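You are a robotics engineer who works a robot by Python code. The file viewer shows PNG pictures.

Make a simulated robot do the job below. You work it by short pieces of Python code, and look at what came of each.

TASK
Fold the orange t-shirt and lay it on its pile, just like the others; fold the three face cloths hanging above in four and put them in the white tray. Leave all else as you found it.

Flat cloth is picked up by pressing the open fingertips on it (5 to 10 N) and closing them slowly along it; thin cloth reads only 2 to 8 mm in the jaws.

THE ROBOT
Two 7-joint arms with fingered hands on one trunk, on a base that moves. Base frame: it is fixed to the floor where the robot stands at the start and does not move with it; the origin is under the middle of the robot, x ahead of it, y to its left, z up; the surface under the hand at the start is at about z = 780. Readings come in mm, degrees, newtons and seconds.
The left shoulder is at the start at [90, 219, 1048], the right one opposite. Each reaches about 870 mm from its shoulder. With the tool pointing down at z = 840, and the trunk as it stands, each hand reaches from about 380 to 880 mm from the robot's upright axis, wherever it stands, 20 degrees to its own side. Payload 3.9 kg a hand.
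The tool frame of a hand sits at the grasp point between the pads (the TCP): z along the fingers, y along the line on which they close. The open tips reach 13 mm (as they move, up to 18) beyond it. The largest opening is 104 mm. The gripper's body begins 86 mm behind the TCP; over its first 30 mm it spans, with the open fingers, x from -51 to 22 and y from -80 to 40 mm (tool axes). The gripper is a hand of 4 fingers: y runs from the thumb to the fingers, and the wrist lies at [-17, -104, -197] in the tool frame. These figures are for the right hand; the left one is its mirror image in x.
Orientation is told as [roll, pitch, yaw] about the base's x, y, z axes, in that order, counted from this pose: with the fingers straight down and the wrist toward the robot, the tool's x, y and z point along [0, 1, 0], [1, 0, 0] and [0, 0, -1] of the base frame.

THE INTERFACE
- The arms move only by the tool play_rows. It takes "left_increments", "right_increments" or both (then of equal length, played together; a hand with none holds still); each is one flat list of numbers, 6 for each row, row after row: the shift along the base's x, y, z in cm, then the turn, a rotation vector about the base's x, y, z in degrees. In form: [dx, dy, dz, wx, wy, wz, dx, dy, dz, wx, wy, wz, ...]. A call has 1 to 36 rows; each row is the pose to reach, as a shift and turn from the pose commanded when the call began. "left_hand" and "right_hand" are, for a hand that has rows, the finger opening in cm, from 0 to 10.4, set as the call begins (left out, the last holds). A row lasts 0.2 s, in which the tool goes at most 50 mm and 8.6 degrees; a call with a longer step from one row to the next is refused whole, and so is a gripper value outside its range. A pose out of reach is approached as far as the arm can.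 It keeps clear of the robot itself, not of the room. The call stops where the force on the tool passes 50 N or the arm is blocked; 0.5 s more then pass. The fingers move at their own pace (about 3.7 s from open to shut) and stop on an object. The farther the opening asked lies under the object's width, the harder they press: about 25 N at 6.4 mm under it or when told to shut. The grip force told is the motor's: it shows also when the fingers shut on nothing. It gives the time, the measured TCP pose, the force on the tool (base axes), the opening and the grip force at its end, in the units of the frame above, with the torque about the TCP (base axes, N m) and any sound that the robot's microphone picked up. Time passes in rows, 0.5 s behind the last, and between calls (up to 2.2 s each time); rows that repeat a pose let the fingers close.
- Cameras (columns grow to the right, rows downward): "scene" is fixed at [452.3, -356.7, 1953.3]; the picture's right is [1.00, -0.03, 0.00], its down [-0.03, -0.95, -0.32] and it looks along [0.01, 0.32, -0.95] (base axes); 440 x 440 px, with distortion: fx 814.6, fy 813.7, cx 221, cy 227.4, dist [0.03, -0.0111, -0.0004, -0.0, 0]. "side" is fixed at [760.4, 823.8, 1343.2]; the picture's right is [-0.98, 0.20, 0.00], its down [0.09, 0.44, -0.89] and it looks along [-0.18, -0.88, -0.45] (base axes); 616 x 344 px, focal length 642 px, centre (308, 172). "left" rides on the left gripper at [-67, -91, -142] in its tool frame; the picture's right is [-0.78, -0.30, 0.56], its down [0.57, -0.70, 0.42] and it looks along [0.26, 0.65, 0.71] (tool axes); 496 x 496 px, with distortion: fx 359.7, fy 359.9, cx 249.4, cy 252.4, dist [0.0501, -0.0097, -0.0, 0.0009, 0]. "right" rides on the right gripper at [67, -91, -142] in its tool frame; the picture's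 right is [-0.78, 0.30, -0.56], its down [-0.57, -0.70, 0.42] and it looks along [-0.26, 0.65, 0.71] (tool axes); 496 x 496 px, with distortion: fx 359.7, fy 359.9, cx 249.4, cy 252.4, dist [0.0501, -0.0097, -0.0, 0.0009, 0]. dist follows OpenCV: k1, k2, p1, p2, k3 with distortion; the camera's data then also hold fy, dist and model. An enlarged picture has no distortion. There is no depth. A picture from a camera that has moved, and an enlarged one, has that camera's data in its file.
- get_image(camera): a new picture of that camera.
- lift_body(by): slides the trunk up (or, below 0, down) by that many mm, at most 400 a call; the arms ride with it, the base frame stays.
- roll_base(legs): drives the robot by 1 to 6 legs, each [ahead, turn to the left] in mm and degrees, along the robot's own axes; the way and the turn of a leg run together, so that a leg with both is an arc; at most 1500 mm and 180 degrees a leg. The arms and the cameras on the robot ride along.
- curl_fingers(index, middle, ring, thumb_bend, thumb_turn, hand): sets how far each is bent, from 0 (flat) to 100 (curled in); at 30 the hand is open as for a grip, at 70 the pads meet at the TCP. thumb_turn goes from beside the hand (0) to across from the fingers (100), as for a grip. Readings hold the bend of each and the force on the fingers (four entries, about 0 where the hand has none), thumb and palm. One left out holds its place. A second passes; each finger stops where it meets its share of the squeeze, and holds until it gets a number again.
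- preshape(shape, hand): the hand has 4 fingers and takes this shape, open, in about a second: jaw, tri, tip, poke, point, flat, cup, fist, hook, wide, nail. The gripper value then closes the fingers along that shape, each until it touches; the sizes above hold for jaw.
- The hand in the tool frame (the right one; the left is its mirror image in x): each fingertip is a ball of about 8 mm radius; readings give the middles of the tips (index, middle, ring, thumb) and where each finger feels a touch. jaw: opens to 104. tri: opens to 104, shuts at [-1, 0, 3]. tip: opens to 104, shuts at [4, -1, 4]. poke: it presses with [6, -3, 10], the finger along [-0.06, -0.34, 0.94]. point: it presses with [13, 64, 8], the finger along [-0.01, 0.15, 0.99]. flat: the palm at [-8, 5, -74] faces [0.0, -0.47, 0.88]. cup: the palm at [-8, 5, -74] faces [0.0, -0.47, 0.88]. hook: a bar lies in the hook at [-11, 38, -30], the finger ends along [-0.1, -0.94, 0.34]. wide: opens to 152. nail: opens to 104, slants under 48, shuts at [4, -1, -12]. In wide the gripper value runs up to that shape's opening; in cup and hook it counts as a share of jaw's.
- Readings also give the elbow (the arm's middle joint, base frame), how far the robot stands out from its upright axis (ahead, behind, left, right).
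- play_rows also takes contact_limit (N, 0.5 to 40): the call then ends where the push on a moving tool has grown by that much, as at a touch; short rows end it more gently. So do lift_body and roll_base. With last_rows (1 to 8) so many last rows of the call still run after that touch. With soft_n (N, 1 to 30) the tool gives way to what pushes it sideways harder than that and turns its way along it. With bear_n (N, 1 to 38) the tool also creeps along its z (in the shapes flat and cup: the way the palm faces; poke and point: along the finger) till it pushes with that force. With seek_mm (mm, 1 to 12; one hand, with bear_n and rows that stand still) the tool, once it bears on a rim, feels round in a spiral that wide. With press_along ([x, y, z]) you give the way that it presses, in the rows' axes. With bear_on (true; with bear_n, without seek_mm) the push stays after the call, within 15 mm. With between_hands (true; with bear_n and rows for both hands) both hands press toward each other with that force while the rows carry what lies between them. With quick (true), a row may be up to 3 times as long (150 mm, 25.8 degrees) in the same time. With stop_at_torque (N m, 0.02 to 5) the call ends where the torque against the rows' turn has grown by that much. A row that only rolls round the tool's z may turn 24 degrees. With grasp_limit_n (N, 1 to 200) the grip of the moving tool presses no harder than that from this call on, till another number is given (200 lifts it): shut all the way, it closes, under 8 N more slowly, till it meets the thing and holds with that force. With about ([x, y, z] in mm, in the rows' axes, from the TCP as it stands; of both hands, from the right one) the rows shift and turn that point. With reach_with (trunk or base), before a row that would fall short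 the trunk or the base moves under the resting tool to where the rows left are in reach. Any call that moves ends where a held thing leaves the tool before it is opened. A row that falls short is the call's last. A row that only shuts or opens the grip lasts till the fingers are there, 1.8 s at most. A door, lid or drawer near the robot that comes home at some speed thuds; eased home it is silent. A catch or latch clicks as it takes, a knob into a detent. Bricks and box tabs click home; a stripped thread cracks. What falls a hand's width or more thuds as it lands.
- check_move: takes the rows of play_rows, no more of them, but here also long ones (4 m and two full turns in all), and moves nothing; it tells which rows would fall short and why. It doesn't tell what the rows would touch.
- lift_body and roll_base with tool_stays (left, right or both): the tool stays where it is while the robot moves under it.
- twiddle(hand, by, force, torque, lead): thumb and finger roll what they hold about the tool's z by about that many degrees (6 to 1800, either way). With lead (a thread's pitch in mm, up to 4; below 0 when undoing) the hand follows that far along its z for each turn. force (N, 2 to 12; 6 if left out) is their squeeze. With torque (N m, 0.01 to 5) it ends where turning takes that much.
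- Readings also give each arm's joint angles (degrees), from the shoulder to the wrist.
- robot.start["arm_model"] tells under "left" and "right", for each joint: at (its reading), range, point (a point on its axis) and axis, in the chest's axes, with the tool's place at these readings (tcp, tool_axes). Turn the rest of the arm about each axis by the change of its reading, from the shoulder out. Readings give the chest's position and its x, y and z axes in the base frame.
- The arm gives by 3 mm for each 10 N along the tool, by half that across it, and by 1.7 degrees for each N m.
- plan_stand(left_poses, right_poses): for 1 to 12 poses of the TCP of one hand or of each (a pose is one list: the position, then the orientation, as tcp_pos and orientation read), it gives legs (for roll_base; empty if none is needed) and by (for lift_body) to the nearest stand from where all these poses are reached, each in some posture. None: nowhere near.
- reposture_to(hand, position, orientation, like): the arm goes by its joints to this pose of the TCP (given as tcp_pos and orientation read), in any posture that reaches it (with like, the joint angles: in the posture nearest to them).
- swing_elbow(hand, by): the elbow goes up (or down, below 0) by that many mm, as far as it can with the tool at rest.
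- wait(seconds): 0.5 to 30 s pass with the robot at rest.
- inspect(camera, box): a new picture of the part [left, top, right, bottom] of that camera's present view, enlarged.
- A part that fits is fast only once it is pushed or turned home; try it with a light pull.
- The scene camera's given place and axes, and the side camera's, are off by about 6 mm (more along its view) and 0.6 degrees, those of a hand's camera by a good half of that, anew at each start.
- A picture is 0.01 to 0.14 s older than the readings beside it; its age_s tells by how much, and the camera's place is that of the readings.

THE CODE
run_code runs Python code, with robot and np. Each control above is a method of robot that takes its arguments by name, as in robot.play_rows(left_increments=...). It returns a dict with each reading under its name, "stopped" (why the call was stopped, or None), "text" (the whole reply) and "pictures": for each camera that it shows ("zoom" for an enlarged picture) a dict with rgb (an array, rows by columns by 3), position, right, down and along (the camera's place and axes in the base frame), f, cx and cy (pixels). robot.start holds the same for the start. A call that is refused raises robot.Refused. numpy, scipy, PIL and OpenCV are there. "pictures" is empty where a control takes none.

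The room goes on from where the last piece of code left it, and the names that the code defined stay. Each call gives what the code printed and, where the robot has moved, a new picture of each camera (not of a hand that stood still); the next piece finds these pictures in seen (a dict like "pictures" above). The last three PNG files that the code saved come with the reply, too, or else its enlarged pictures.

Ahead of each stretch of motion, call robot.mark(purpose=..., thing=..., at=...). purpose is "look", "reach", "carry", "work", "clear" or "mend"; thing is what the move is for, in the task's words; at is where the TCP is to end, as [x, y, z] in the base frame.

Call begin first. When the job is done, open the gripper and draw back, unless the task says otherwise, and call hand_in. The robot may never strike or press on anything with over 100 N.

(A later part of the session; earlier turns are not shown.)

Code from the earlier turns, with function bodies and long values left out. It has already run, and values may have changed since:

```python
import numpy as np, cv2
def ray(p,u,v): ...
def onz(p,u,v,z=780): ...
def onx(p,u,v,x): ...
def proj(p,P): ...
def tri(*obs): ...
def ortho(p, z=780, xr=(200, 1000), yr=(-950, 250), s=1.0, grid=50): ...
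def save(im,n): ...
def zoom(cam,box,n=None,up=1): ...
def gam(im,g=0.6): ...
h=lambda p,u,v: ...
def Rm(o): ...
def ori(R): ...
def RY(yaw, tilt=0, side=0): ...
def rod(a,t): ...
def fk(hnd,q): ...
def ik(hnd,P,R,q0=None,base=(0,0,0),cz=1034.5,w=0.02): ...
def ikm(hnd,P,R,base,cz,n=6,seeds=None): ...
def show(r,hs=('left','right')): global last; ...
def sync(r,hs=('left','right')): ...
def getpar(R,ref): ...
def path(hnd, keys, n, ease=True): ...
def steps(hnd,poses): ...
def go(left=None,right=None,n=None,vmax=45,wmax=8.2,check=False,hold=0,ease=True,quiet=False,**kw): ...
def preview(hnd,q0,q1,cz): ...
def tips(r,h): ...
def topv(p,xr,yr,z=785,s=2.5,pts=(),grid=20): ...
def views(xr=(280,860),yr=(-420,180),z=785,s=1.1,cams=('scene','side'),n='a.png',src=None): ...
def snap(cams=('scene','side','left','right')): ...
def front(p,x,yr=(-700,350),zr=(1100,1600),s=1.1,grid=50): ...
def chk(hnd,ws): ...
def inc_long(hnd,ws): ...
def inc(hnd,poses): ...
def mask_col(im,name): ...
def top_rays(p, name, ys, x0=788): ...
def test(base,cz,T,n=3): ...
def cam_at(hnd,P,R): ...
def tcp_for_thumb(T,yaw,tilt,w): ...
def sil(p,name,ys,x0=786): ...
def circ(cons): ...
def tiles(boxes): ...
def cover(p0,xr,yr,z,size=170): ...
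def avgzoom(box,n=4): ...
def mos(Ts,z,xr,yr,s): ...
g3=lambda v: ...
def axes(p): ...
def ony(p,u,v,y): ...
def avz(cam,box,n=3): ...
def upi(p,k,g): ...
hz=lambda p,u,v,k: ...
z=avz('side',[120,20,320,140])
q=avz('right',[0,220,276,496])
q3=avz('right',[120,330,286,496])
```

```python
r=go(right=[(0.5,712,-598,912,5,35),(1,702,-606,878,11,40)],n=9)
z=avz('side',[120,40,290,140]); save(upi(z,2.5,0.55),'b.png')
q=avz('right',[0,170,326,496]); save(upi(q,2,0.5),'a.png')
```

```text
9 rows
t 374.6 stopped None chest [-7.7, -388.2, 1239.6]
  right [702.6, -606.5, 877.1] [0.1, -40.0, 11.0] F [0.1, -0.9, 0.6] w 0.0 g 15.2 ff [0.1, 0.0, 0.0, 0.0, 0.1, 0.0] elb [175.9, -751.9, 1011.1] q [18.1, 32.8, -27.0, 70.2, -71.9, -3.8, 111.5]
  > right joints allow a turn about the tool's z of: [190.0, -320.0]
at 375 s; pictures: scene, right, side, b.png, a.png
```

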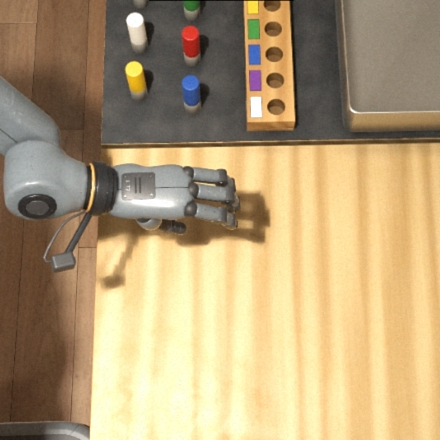

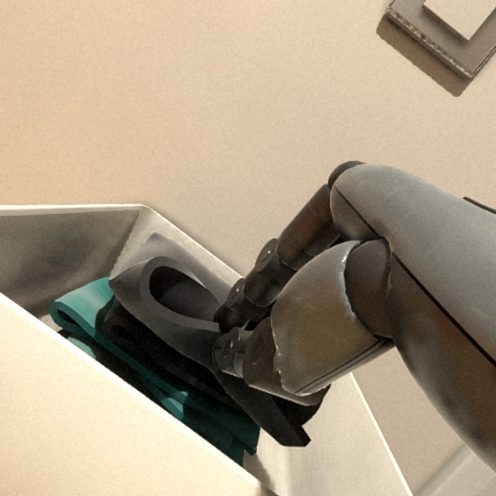

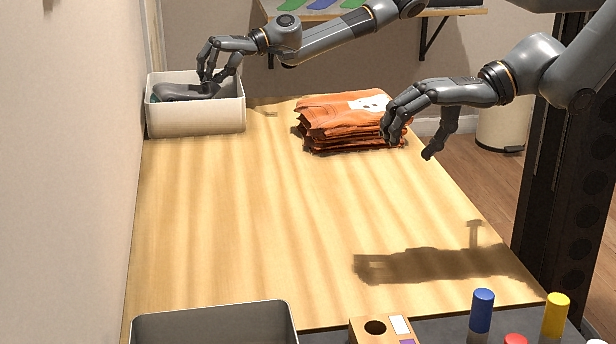

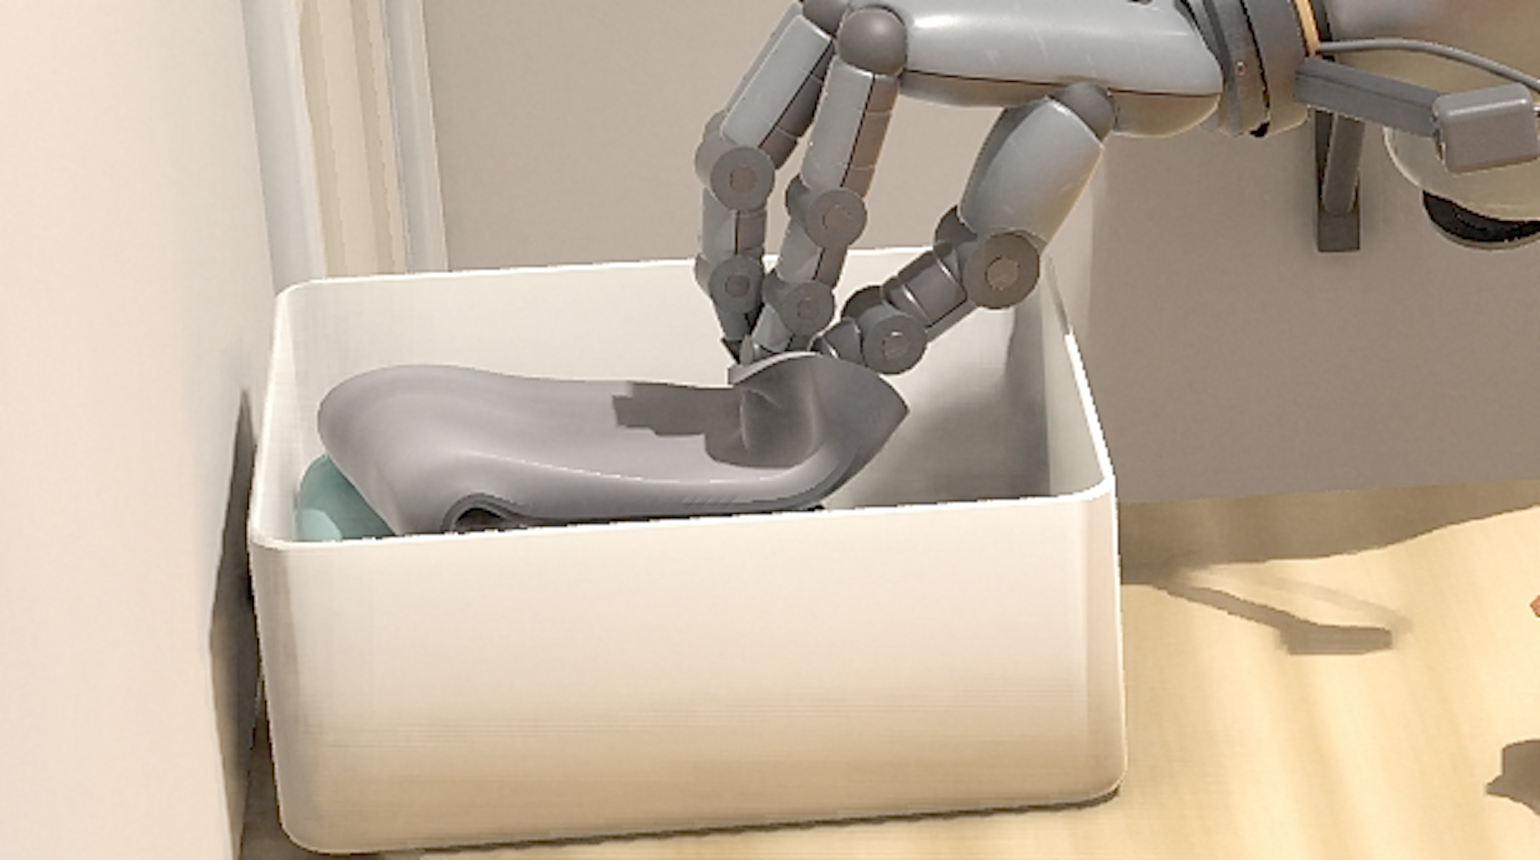

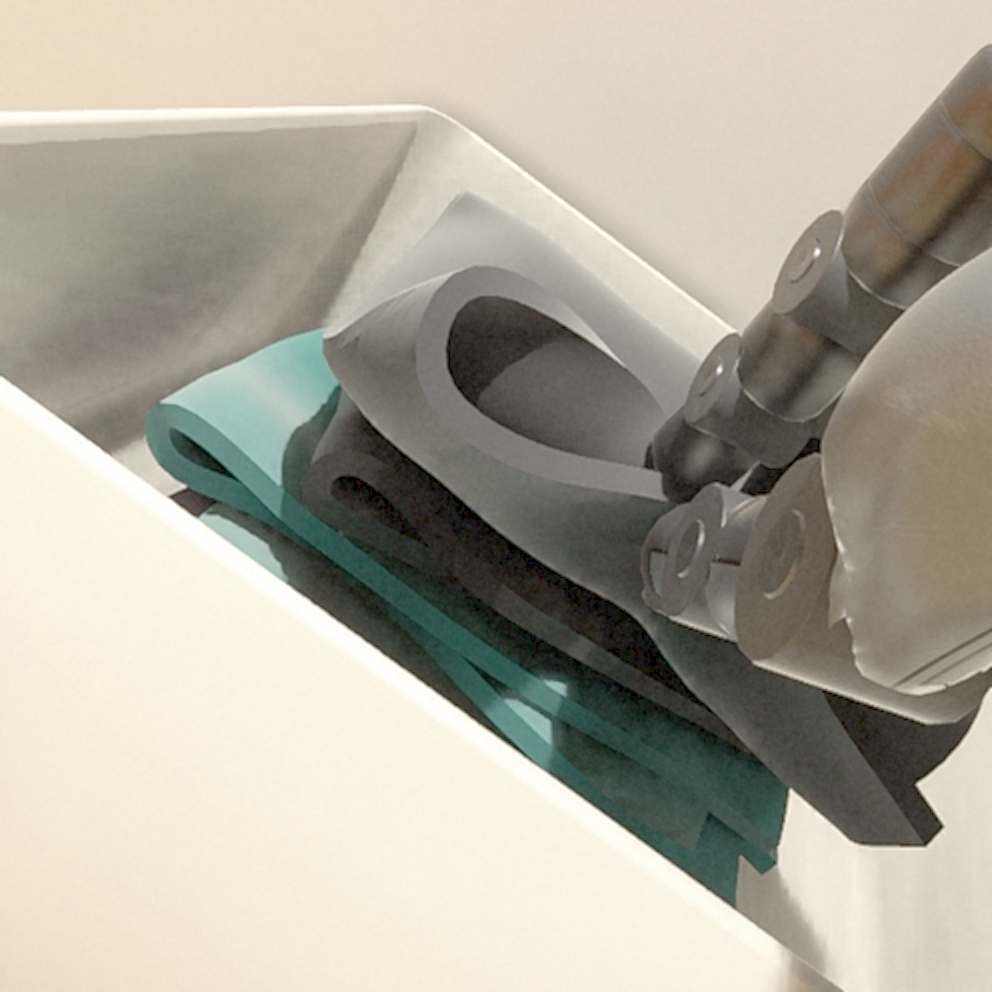

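```python
r=go(right=[(1,720,-602,879,11,44)],n=5)
z=avz('side',[120,40,290,140]); save(upi(z,2.5,0.55),'b.png')
q=avz('right',[0,170,326,496]); save(upi(q,2,0.5),'a.png')
```

```text
5 rows
t 376.6 stopped None chest [-7.7, -388.2, 1239.6]
  right [720.6, -603.4, 876.7] [-0.2, -44.0, 11.1] F [-0.1, -1.1, 0.5] w 0.0 g 15.1 ff [0.0, 0.0, 0.1, 0.0, 0.0, 0.0] elb [175.1, -653.1, 973.9] q [16.6, 9.0, -0.7, 63.7, -74.7, 10.3, 82.5]
  > right joints allow a turn about the tool's z of: [60.0, -320.0]
at 377 s; pictures: scene, right, side, b.png, a.png
```

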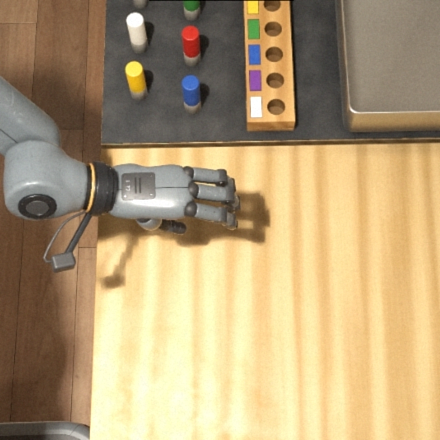

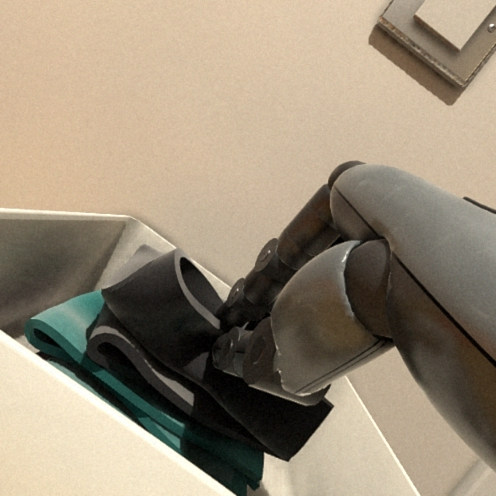

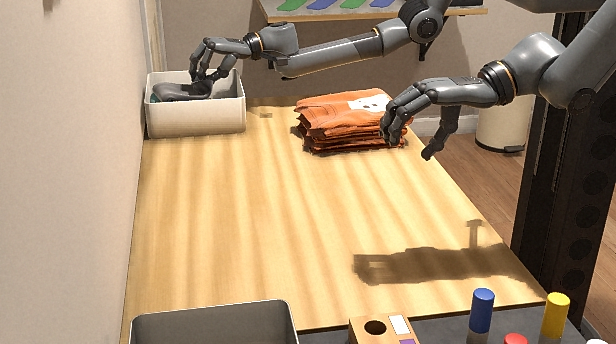

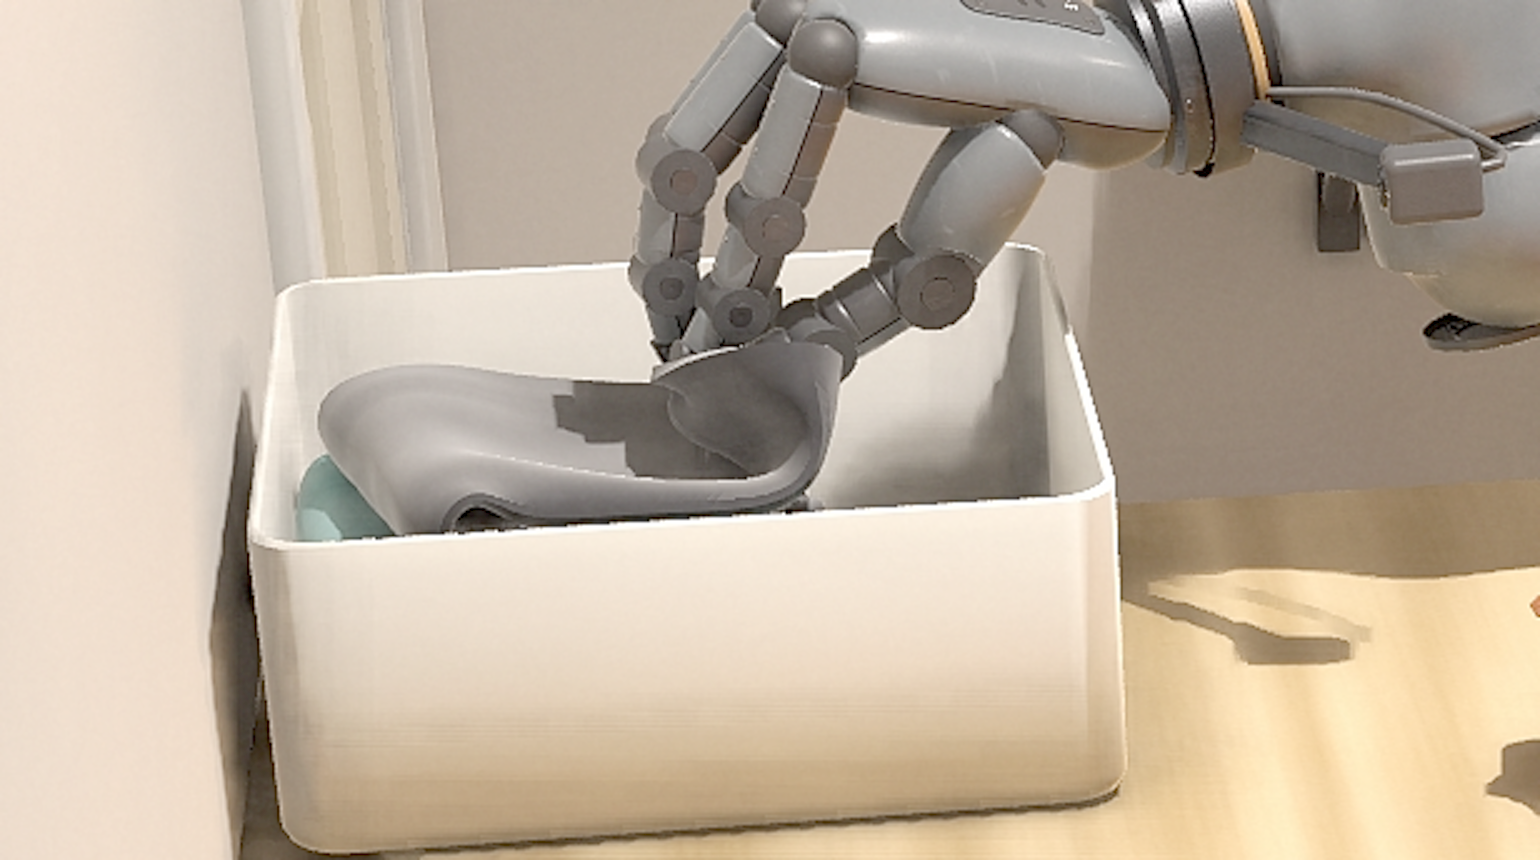

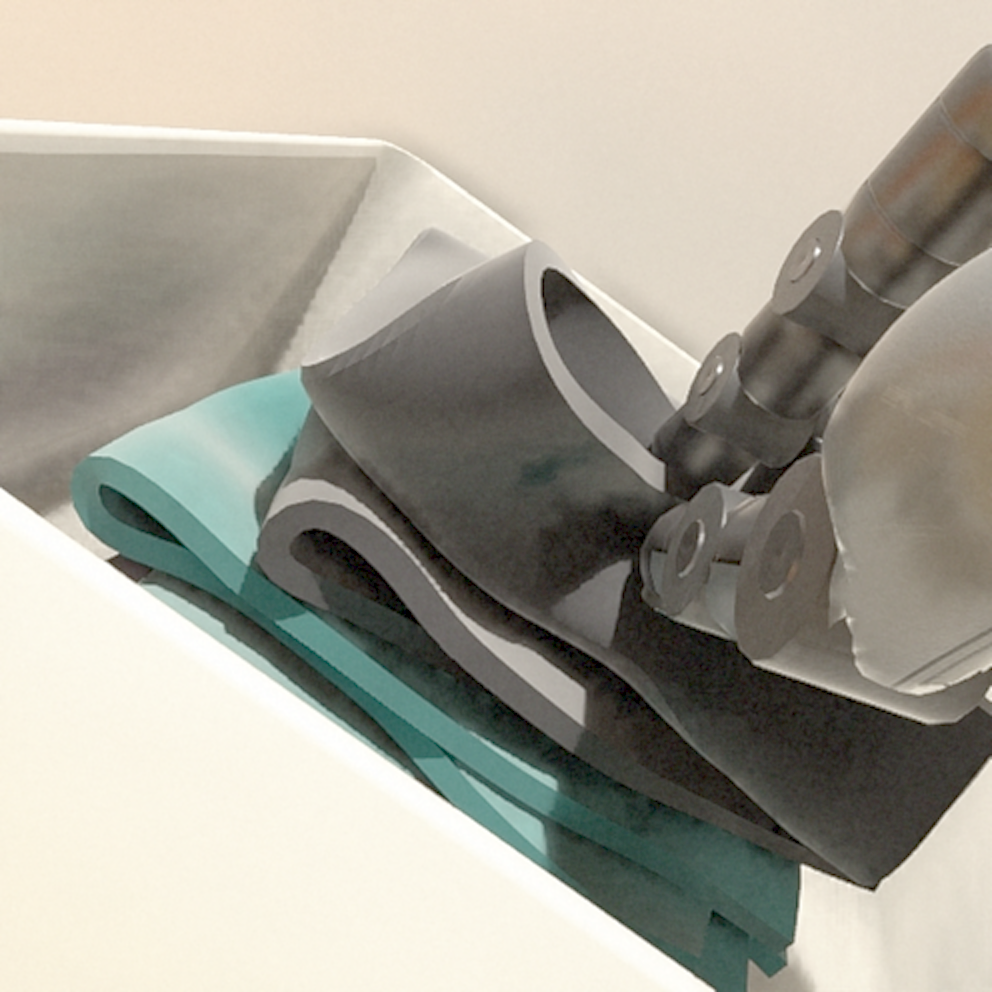

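```python
print('kink',ony(z,(452+.5)/2.5-.5,(520+.5)/2.5-.5,-528),'front right',ony(z,(320+.5)/2.5-.5,(420+.5)/2.5-.5,-650))
r=go(right=[(0.55,714,-603,853,10,36),(1,696,-603,851,10,34)],n=8,ease=False,contact_limit=6)
z=avz('side',[120,40,290,140]); save(upi(z,2.5,0.55),'b.png')
q=avz('right',[0,170,326,496]); save(upi(q,2,0.5),'a.png')
print('front right',ony(z,(320+.5)/2.5-.5,(420+.5)/2.5-.5,-650))
```

```text
kink [ 791.  -528.   859.5] front right [ 826.  -650.   847.1]
8 rows
t 379.3 stopped None chest [-7.7, -388.3, 1239.6]
  right [695.9, -604.1, 849.1] [-0.2, -34.1, 10.0] F [0.5, -1.3, 1.7] w 0.0 g 14.9 ff [0.1, 0.0, 0.1, 0.0, 0.0, 0.0] elb [202.0, -784.0, 1048.8] q [25.9, 43.0, -48.0, 71.1, -51.5, -14.4, 110.2]
  > right joints allow a turn about the tool's z of: [170.0, -320.0]
front right [ 826.  -650.   847.1]
at 379 s; pictures: scene, right, side, b.png, a.png
```

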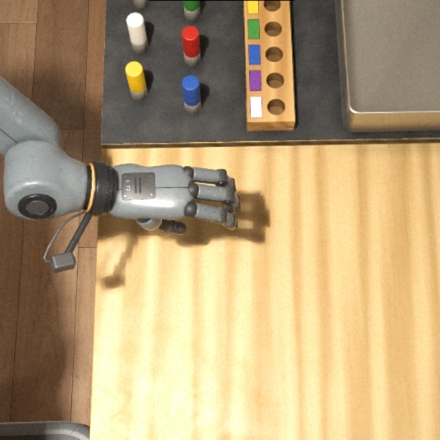

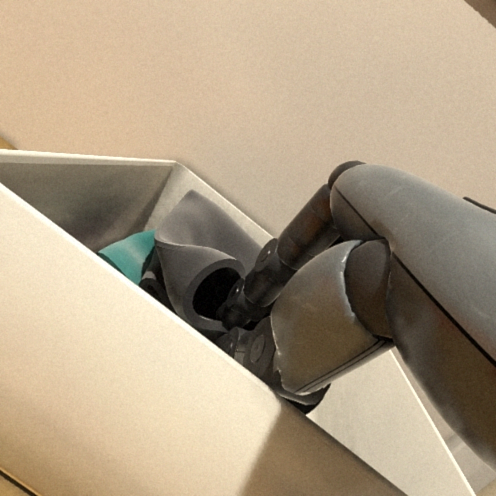

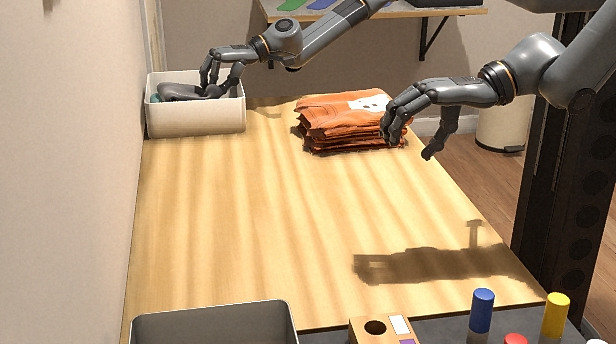

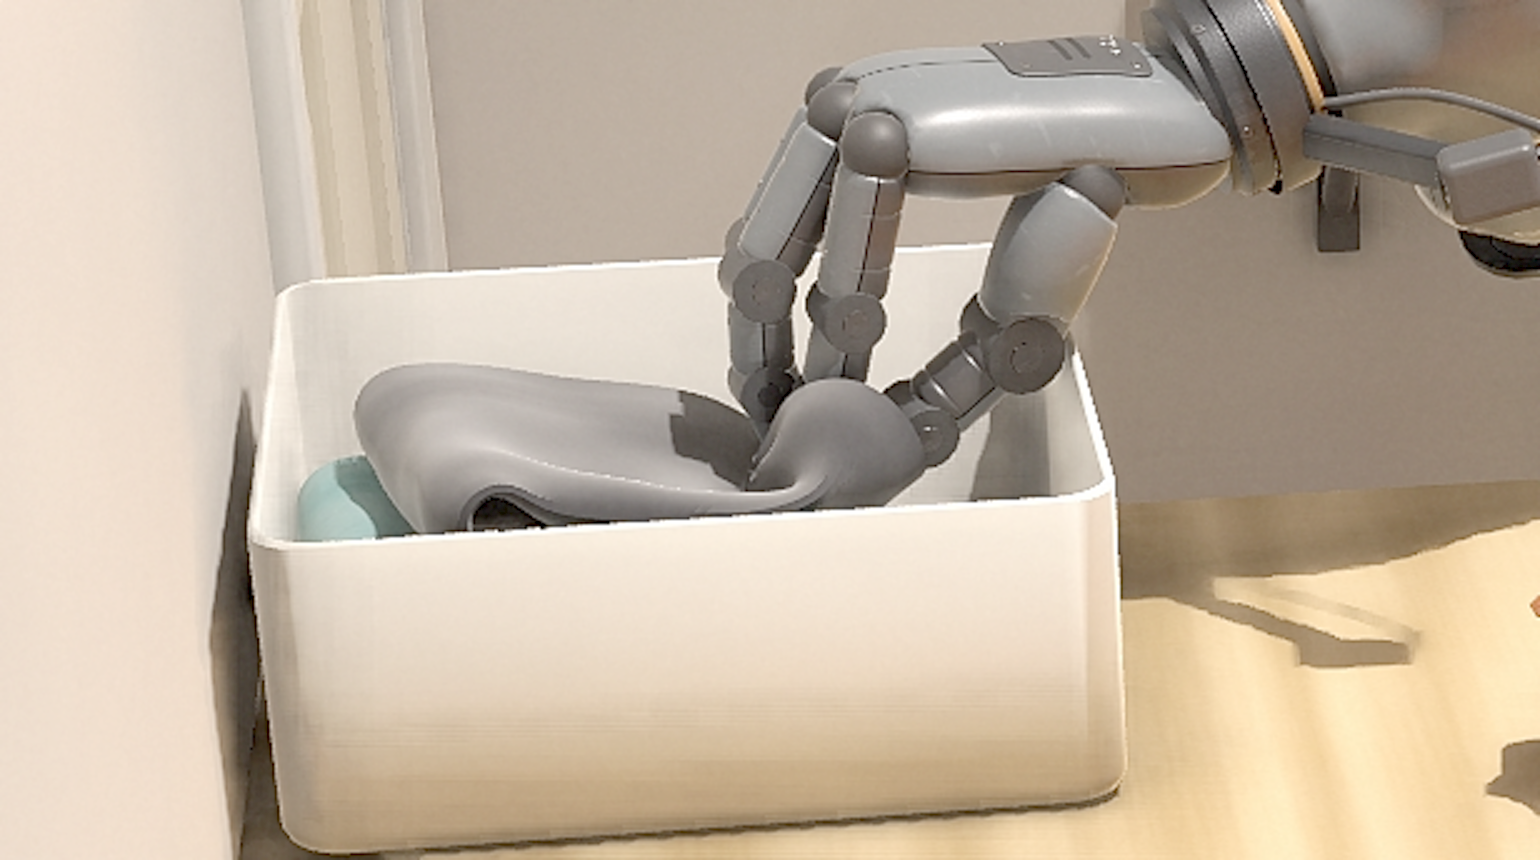

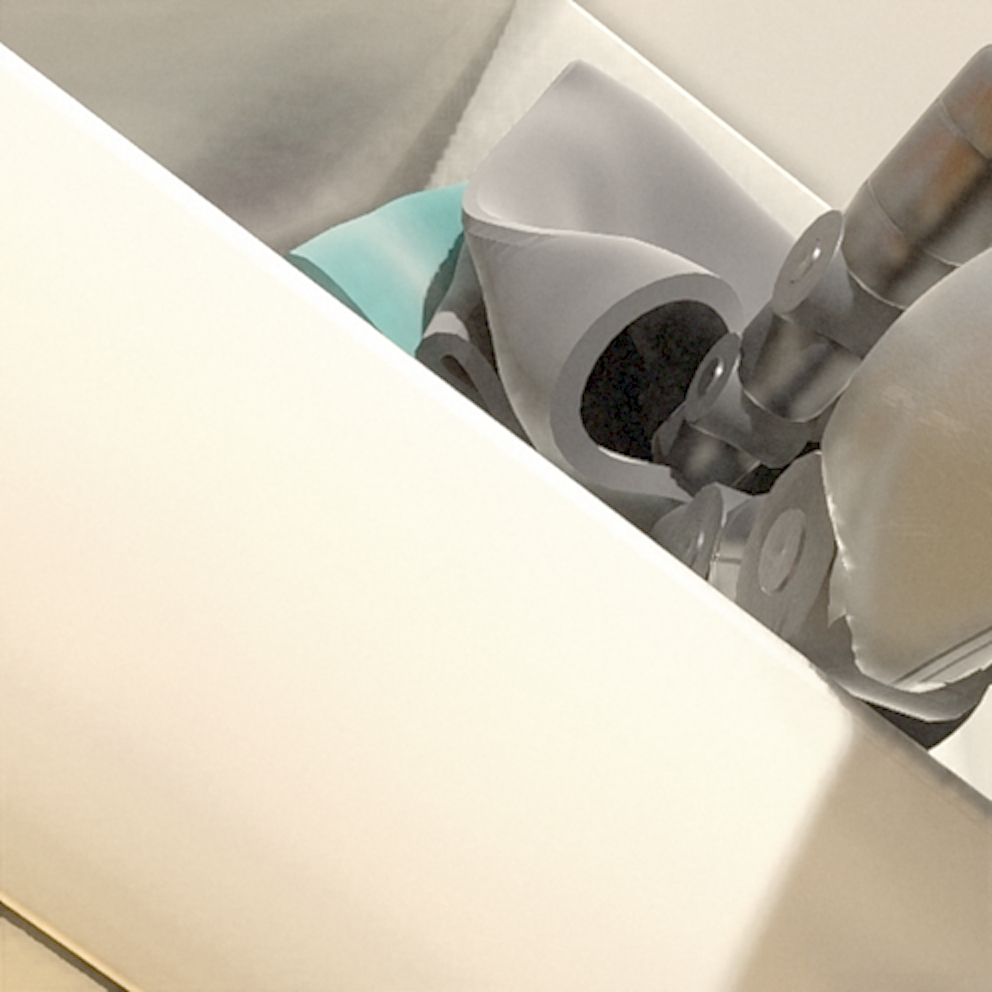

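```python
r=go(right=[(0.25,712,-602,903,9,32),(0.55,752,-599,955,7,29),(0.82,792,-596,985,5,26),(1,800,-595,970,5,26)],n=15)
z=avz('side',[120,20,320,140]); save(upi(z,2.5,0.55),'b.png')
q=avz('right',[0,220,276,496]); save(upi(q,2,0.5),'a.png')
```

```text
15 rows
t 383.1 stopped None chest [-7.9, -388.3, 1240.4]
  right [800.7, -595.9, 968.0] [-0.1, -26.0, 5.1] F [0.4, -0.9, 0.5] w 0.0 g 14.6 ff [0.1, 0.1, 0.0, 0.1, 0.1, 0.0] elb [313.0, -764.9, 1181.0] q [63.7, 48.5, -81.6, 67.6, 10.4, -24.1, 87.0]
  > right joints allow a turn about the tool's z of: [90.0, -60.0]
at 383 s; pictures: scene, right, side, b.png, a.png
```

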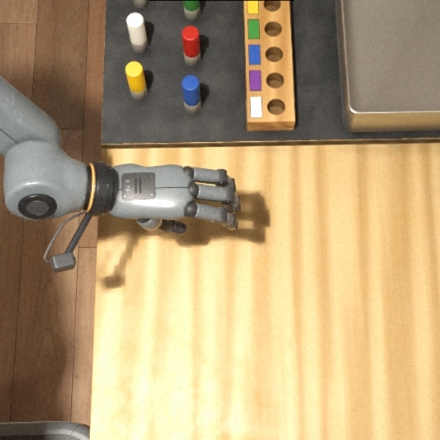

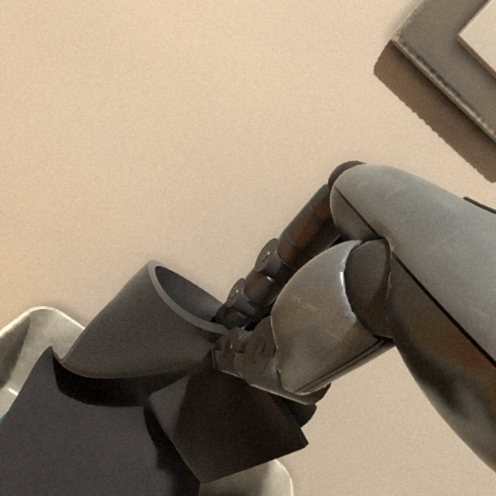

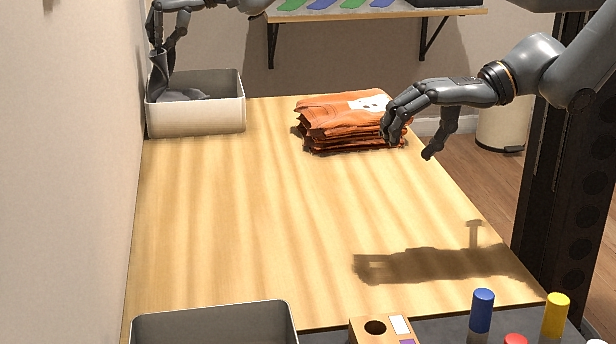

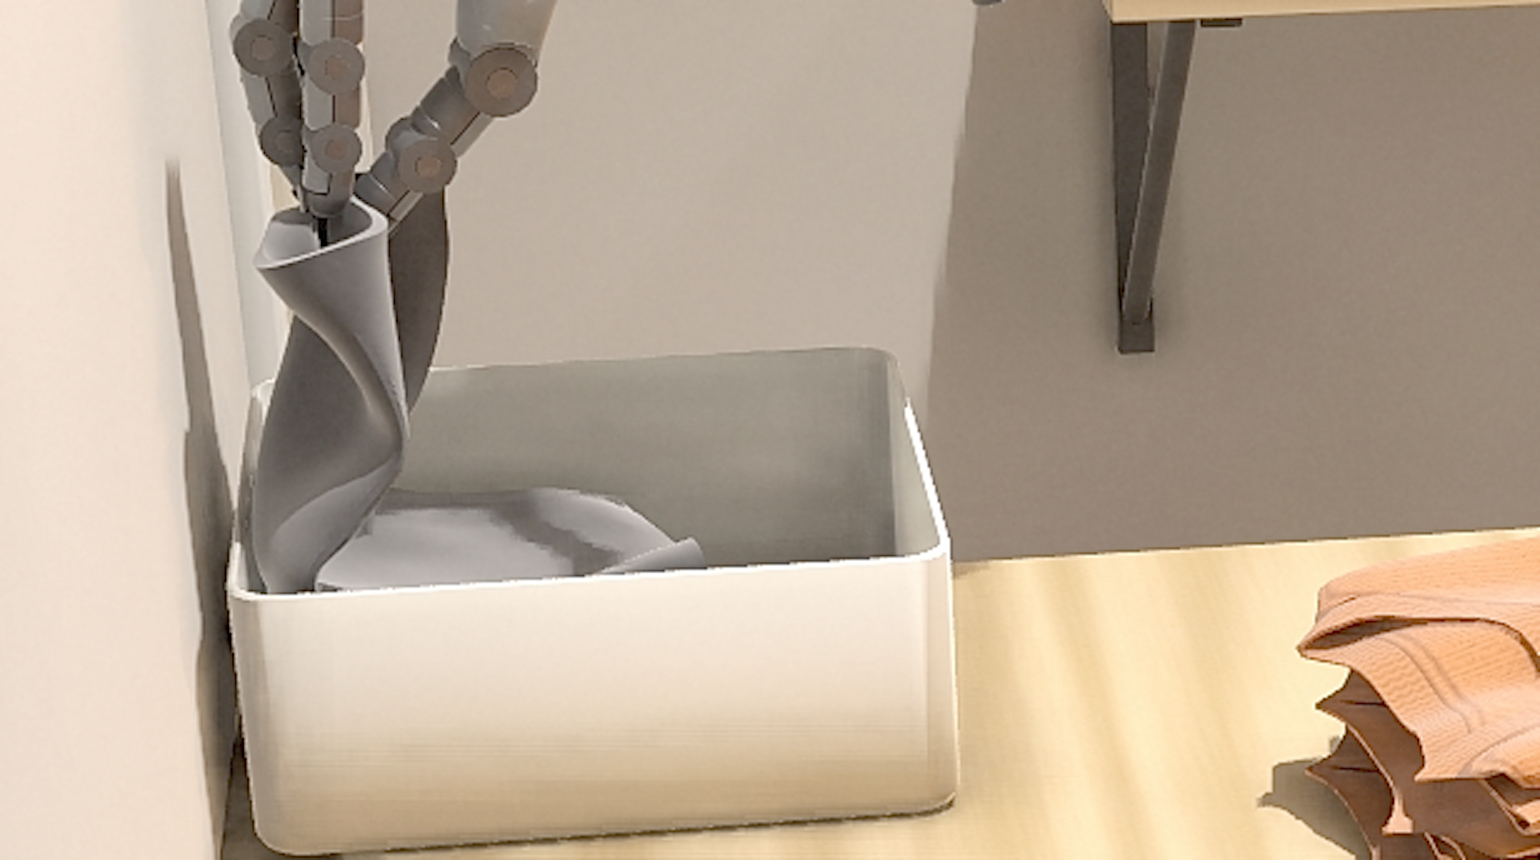

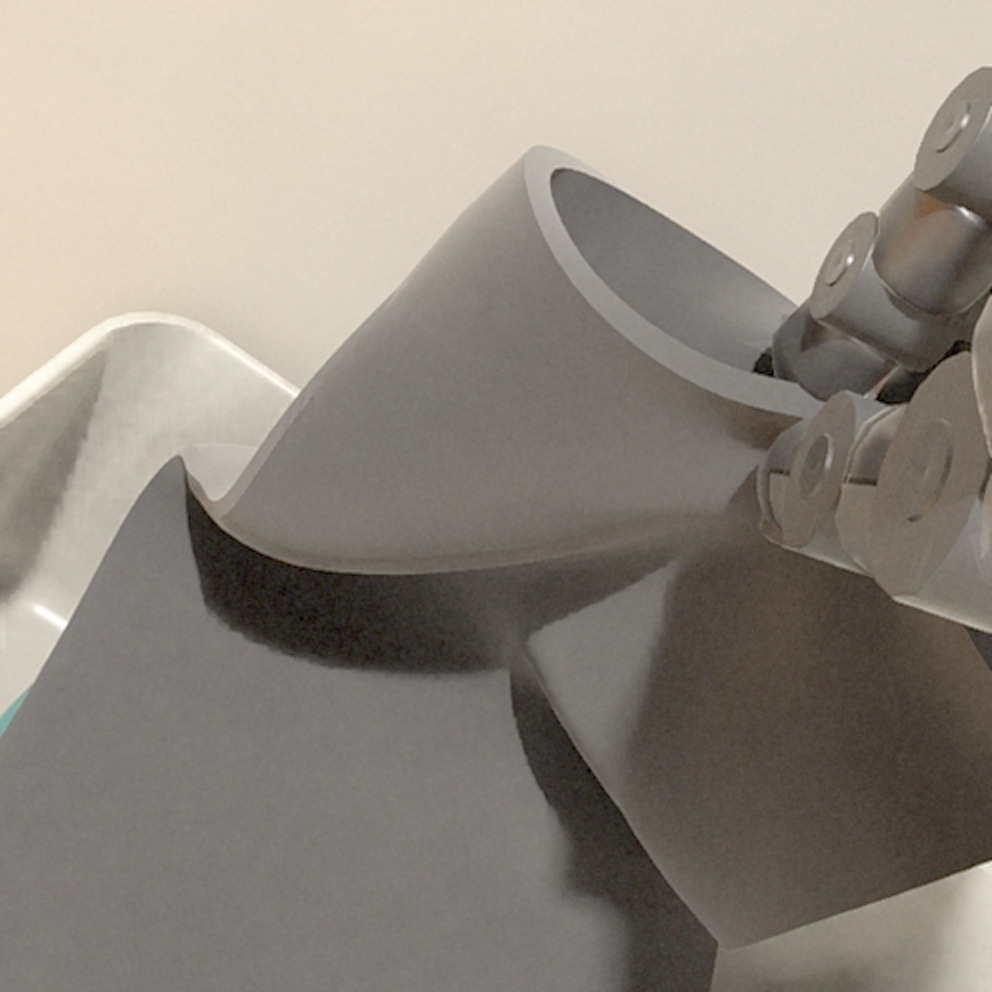

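```python
r=go(right=[(0.28,779,-596,942,6,29),(0.55,751,-599,914,7,33),(0.8,726,-602,891,9,37),(1,711,-604,876,10,40)],n=13)
z=avz('side',[120,40,290,140]); save(upi(z,2.5,0.55),'b.png')
q=avz('right',[0,170,326,496]); save(upi(q,2,0.5),'a.png')
```

```text
13 rows
t 386.5 stopped None chest [-7.7, -388.4, 1240.2]
  right [711.2, -604.9, 873.2] [-0.1, -39.8, 10.2] F [0.1, -0.9, 0.7] w 0.0 g 15.2 ff [0.1, 0.0, 0.0, 0.1, 0.0, 0.0] elb [187.9, -754.0, 1019.0] q [20.7, 33.7, -29.8, 67.6, -75.9, -5.5, 118.3]
  > right joints allow a turn about the tool's z of: [180.0, 0.0]
at 386 s; pictures: scene, right, side, b.png, a.png
```

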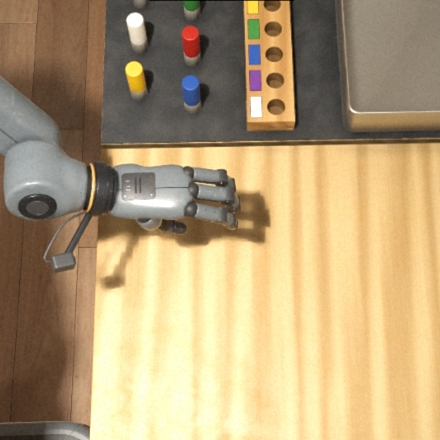

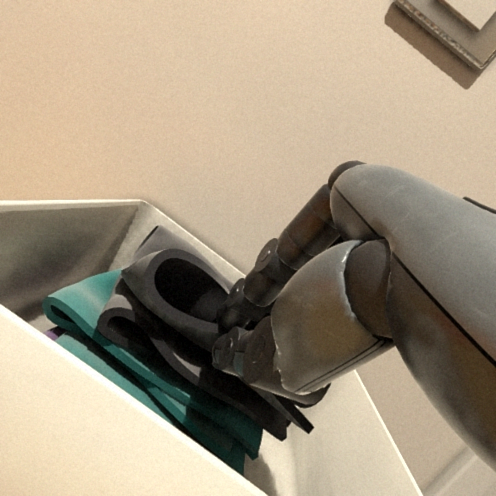

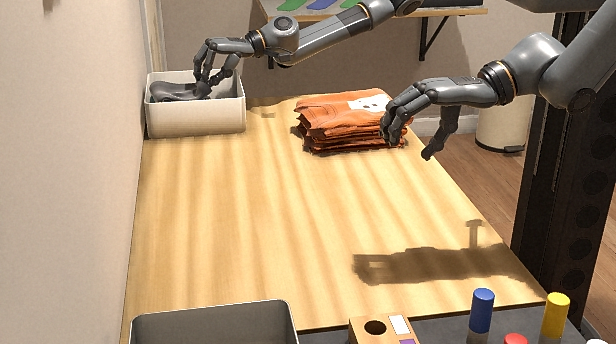

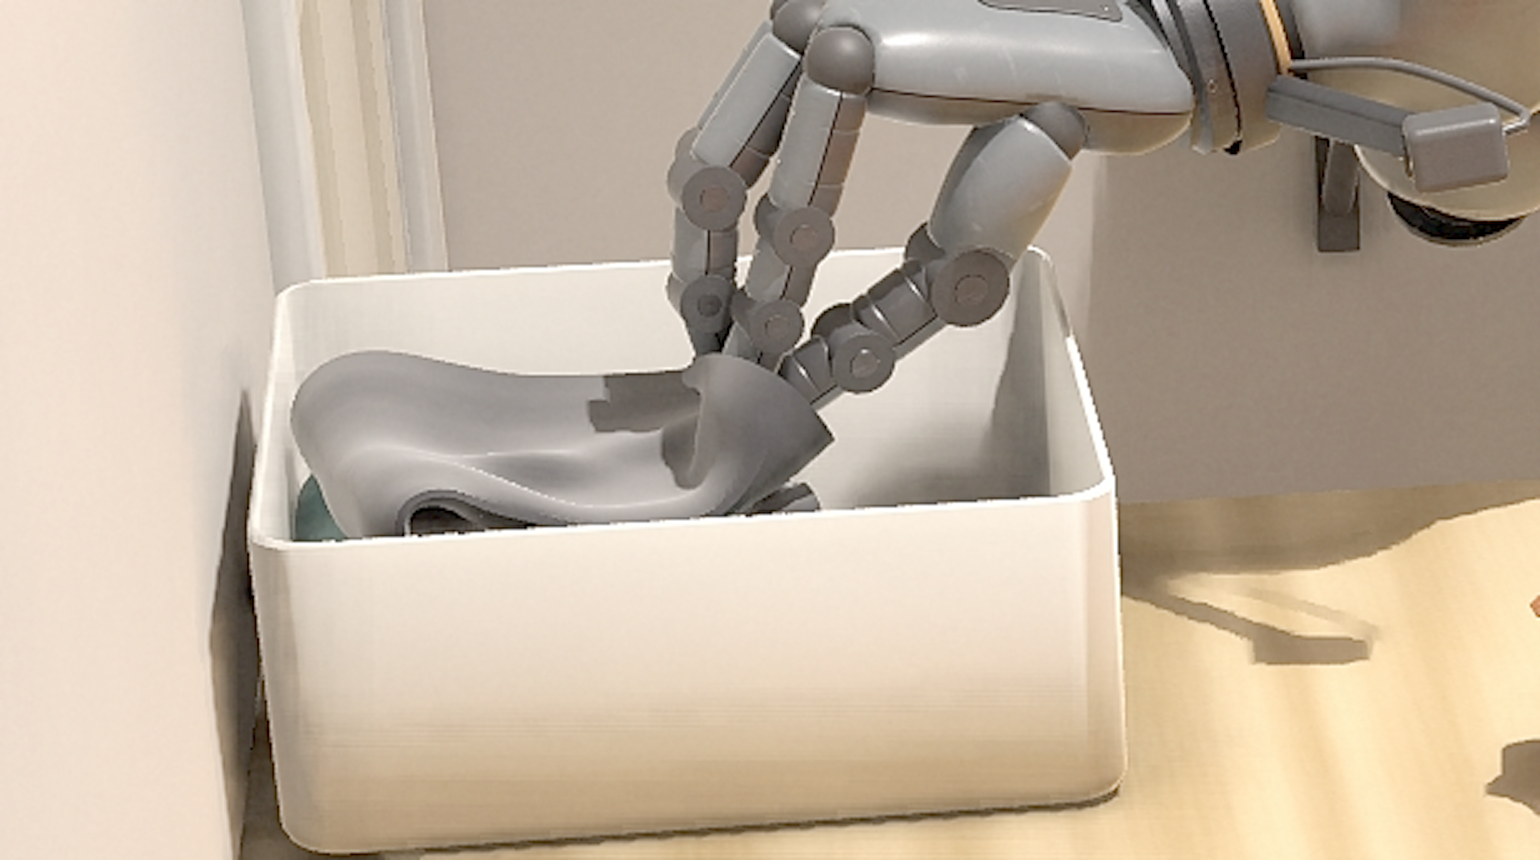

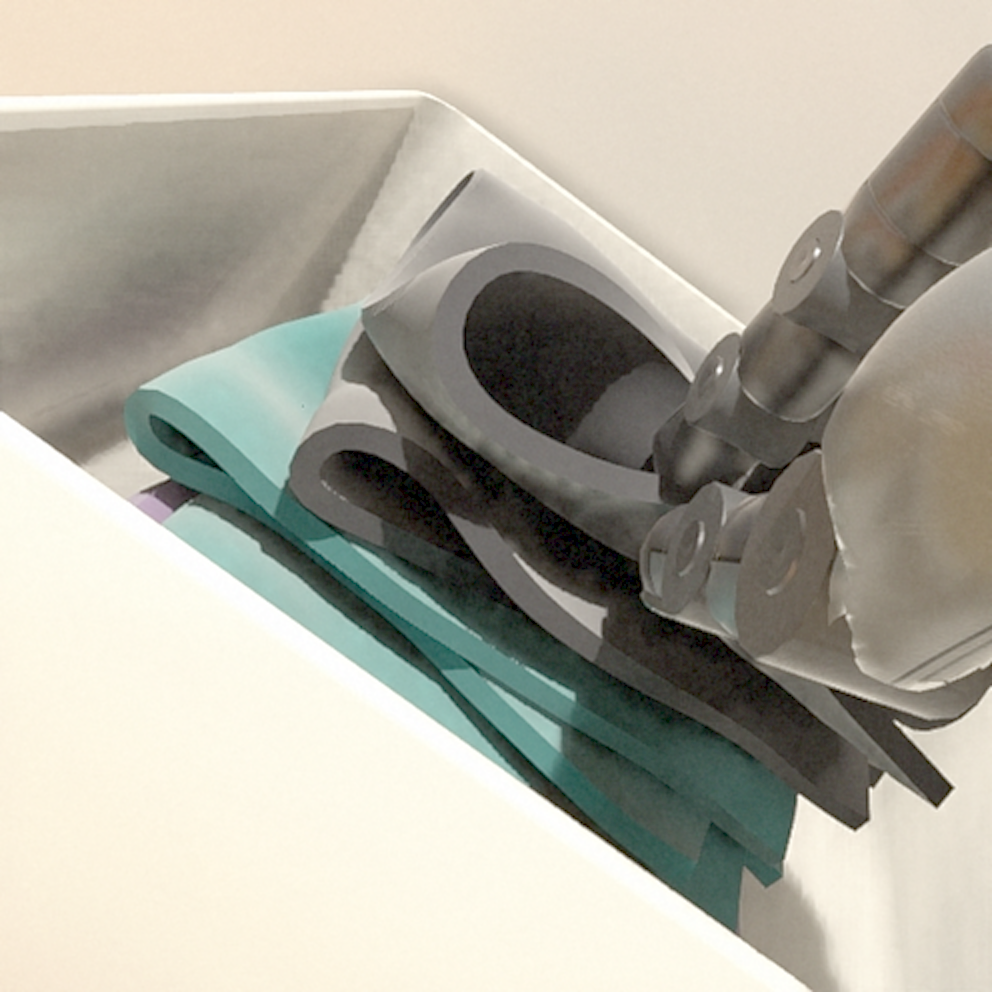

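```python
robot.mark(purpose='clear',thing='grey face cloth',at=[672,-610,930])
r=go(right=[(0.55,702,-605,883,10,39),(1,672,-610,925,9,30)],n=9,right_hand=3.6)
z=avz('side',[120,40,290,140]); save(upi(z,2.5,0.55),'b.png')
q=avz('right',[0,170,326,496]); save(upi(q,2,0.5),'a.png')
```

```text
9 rows
t 389.6 stopped None chest [-7.9, -388.3, 1240.2]
  right [672.0, -611.5, 922.4] [-0.1, -30.2, 9.1] F [0.4, -0.8, 0.5] w 36.5 g 0.1 ff [0.0, 0.0, 0.0, 0.0, 0.0, 0.1] elb [208.9, -840.7, 1131.0] q [35.3, 61.8, -62.7, 93.6, -19.4, -27.4, 97.2]
  > right joints allow a turn about the tool's z of: [180.0, -330.0]
at 390 s; pictures: scene, right, side, b.png, a.png
```

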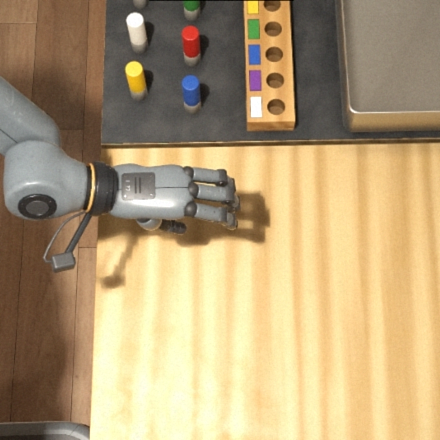

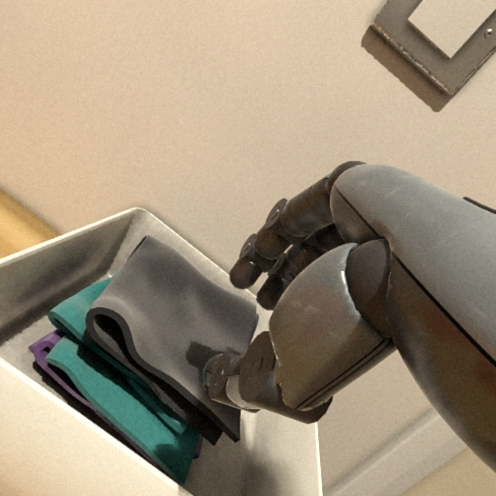

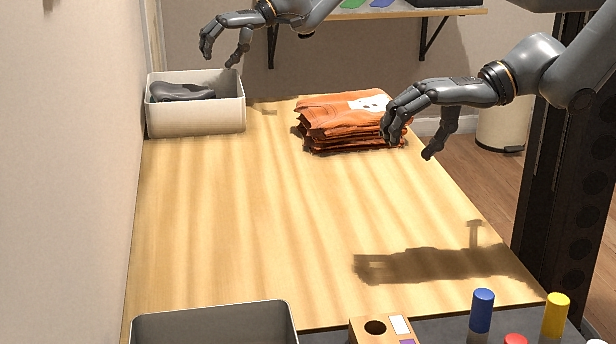

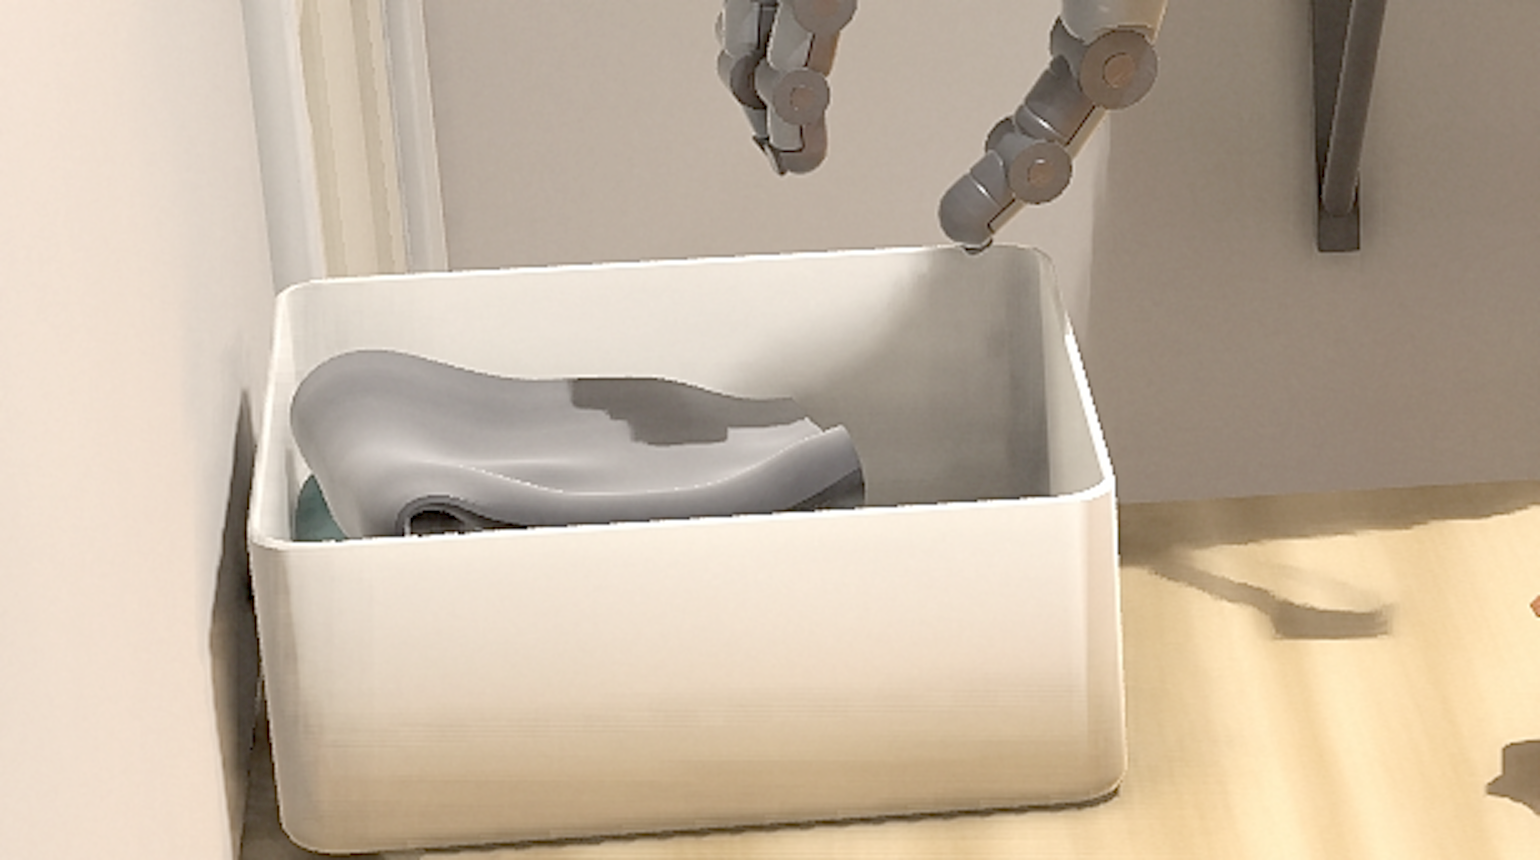

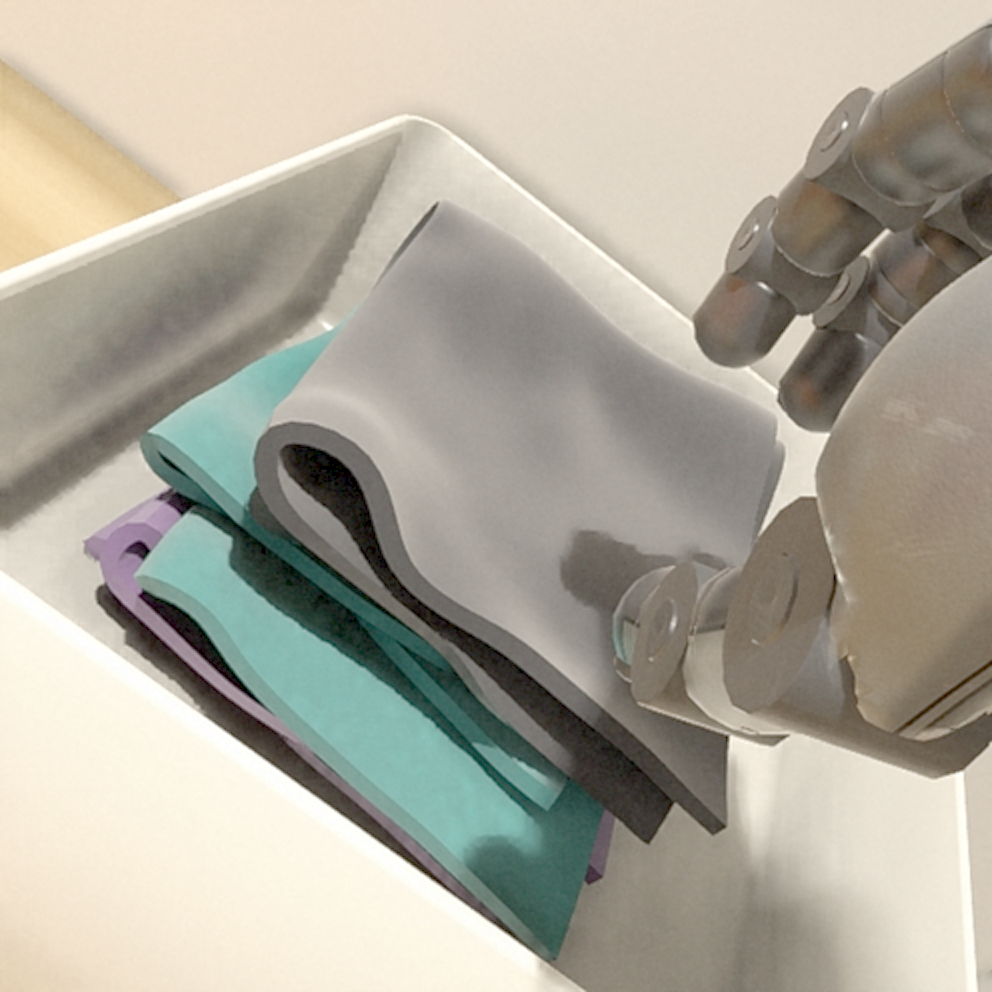

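```python
qPrev=q
robot.mark(purpose='clear',thing='grey face cloth',at=[675,-630,1000])
r=go(right=[(1,675,-630,1000,7,2)],n=7,right_hand=6)
q=avz('right',[0,150,326,476]); save(upi(q,2,0.55),'a.png')
save(gam(np.hstack([ortho(q,852,(620,870),(-730,-480),3,20),ortho(q,810,(620,870),(-730,-480),3,20)]),0.6),'c.png')
```

```text
7 rows
t 391.5 stopped None chest [-7.8, -388.1, 1240.5]
  right [675.1, -631.1, 997.4] [-0.1, -2.0, 7.1] F [0.7, -0.8, 0.2] w 58.6 g 0.1 ff [0.0, 0.0, 0.1, 0.0, 0.1, 0.1] elb [268.0, -828.9, 1271.0] q [75.1, 70.2, -86.9, 99.3, 58.8, -42.4, 55.2]
  > right joints allow a turn about the tool's z of: [130.0, -90.0]
at 391 s; pictures: scene, right, side, a.png, c.png
```

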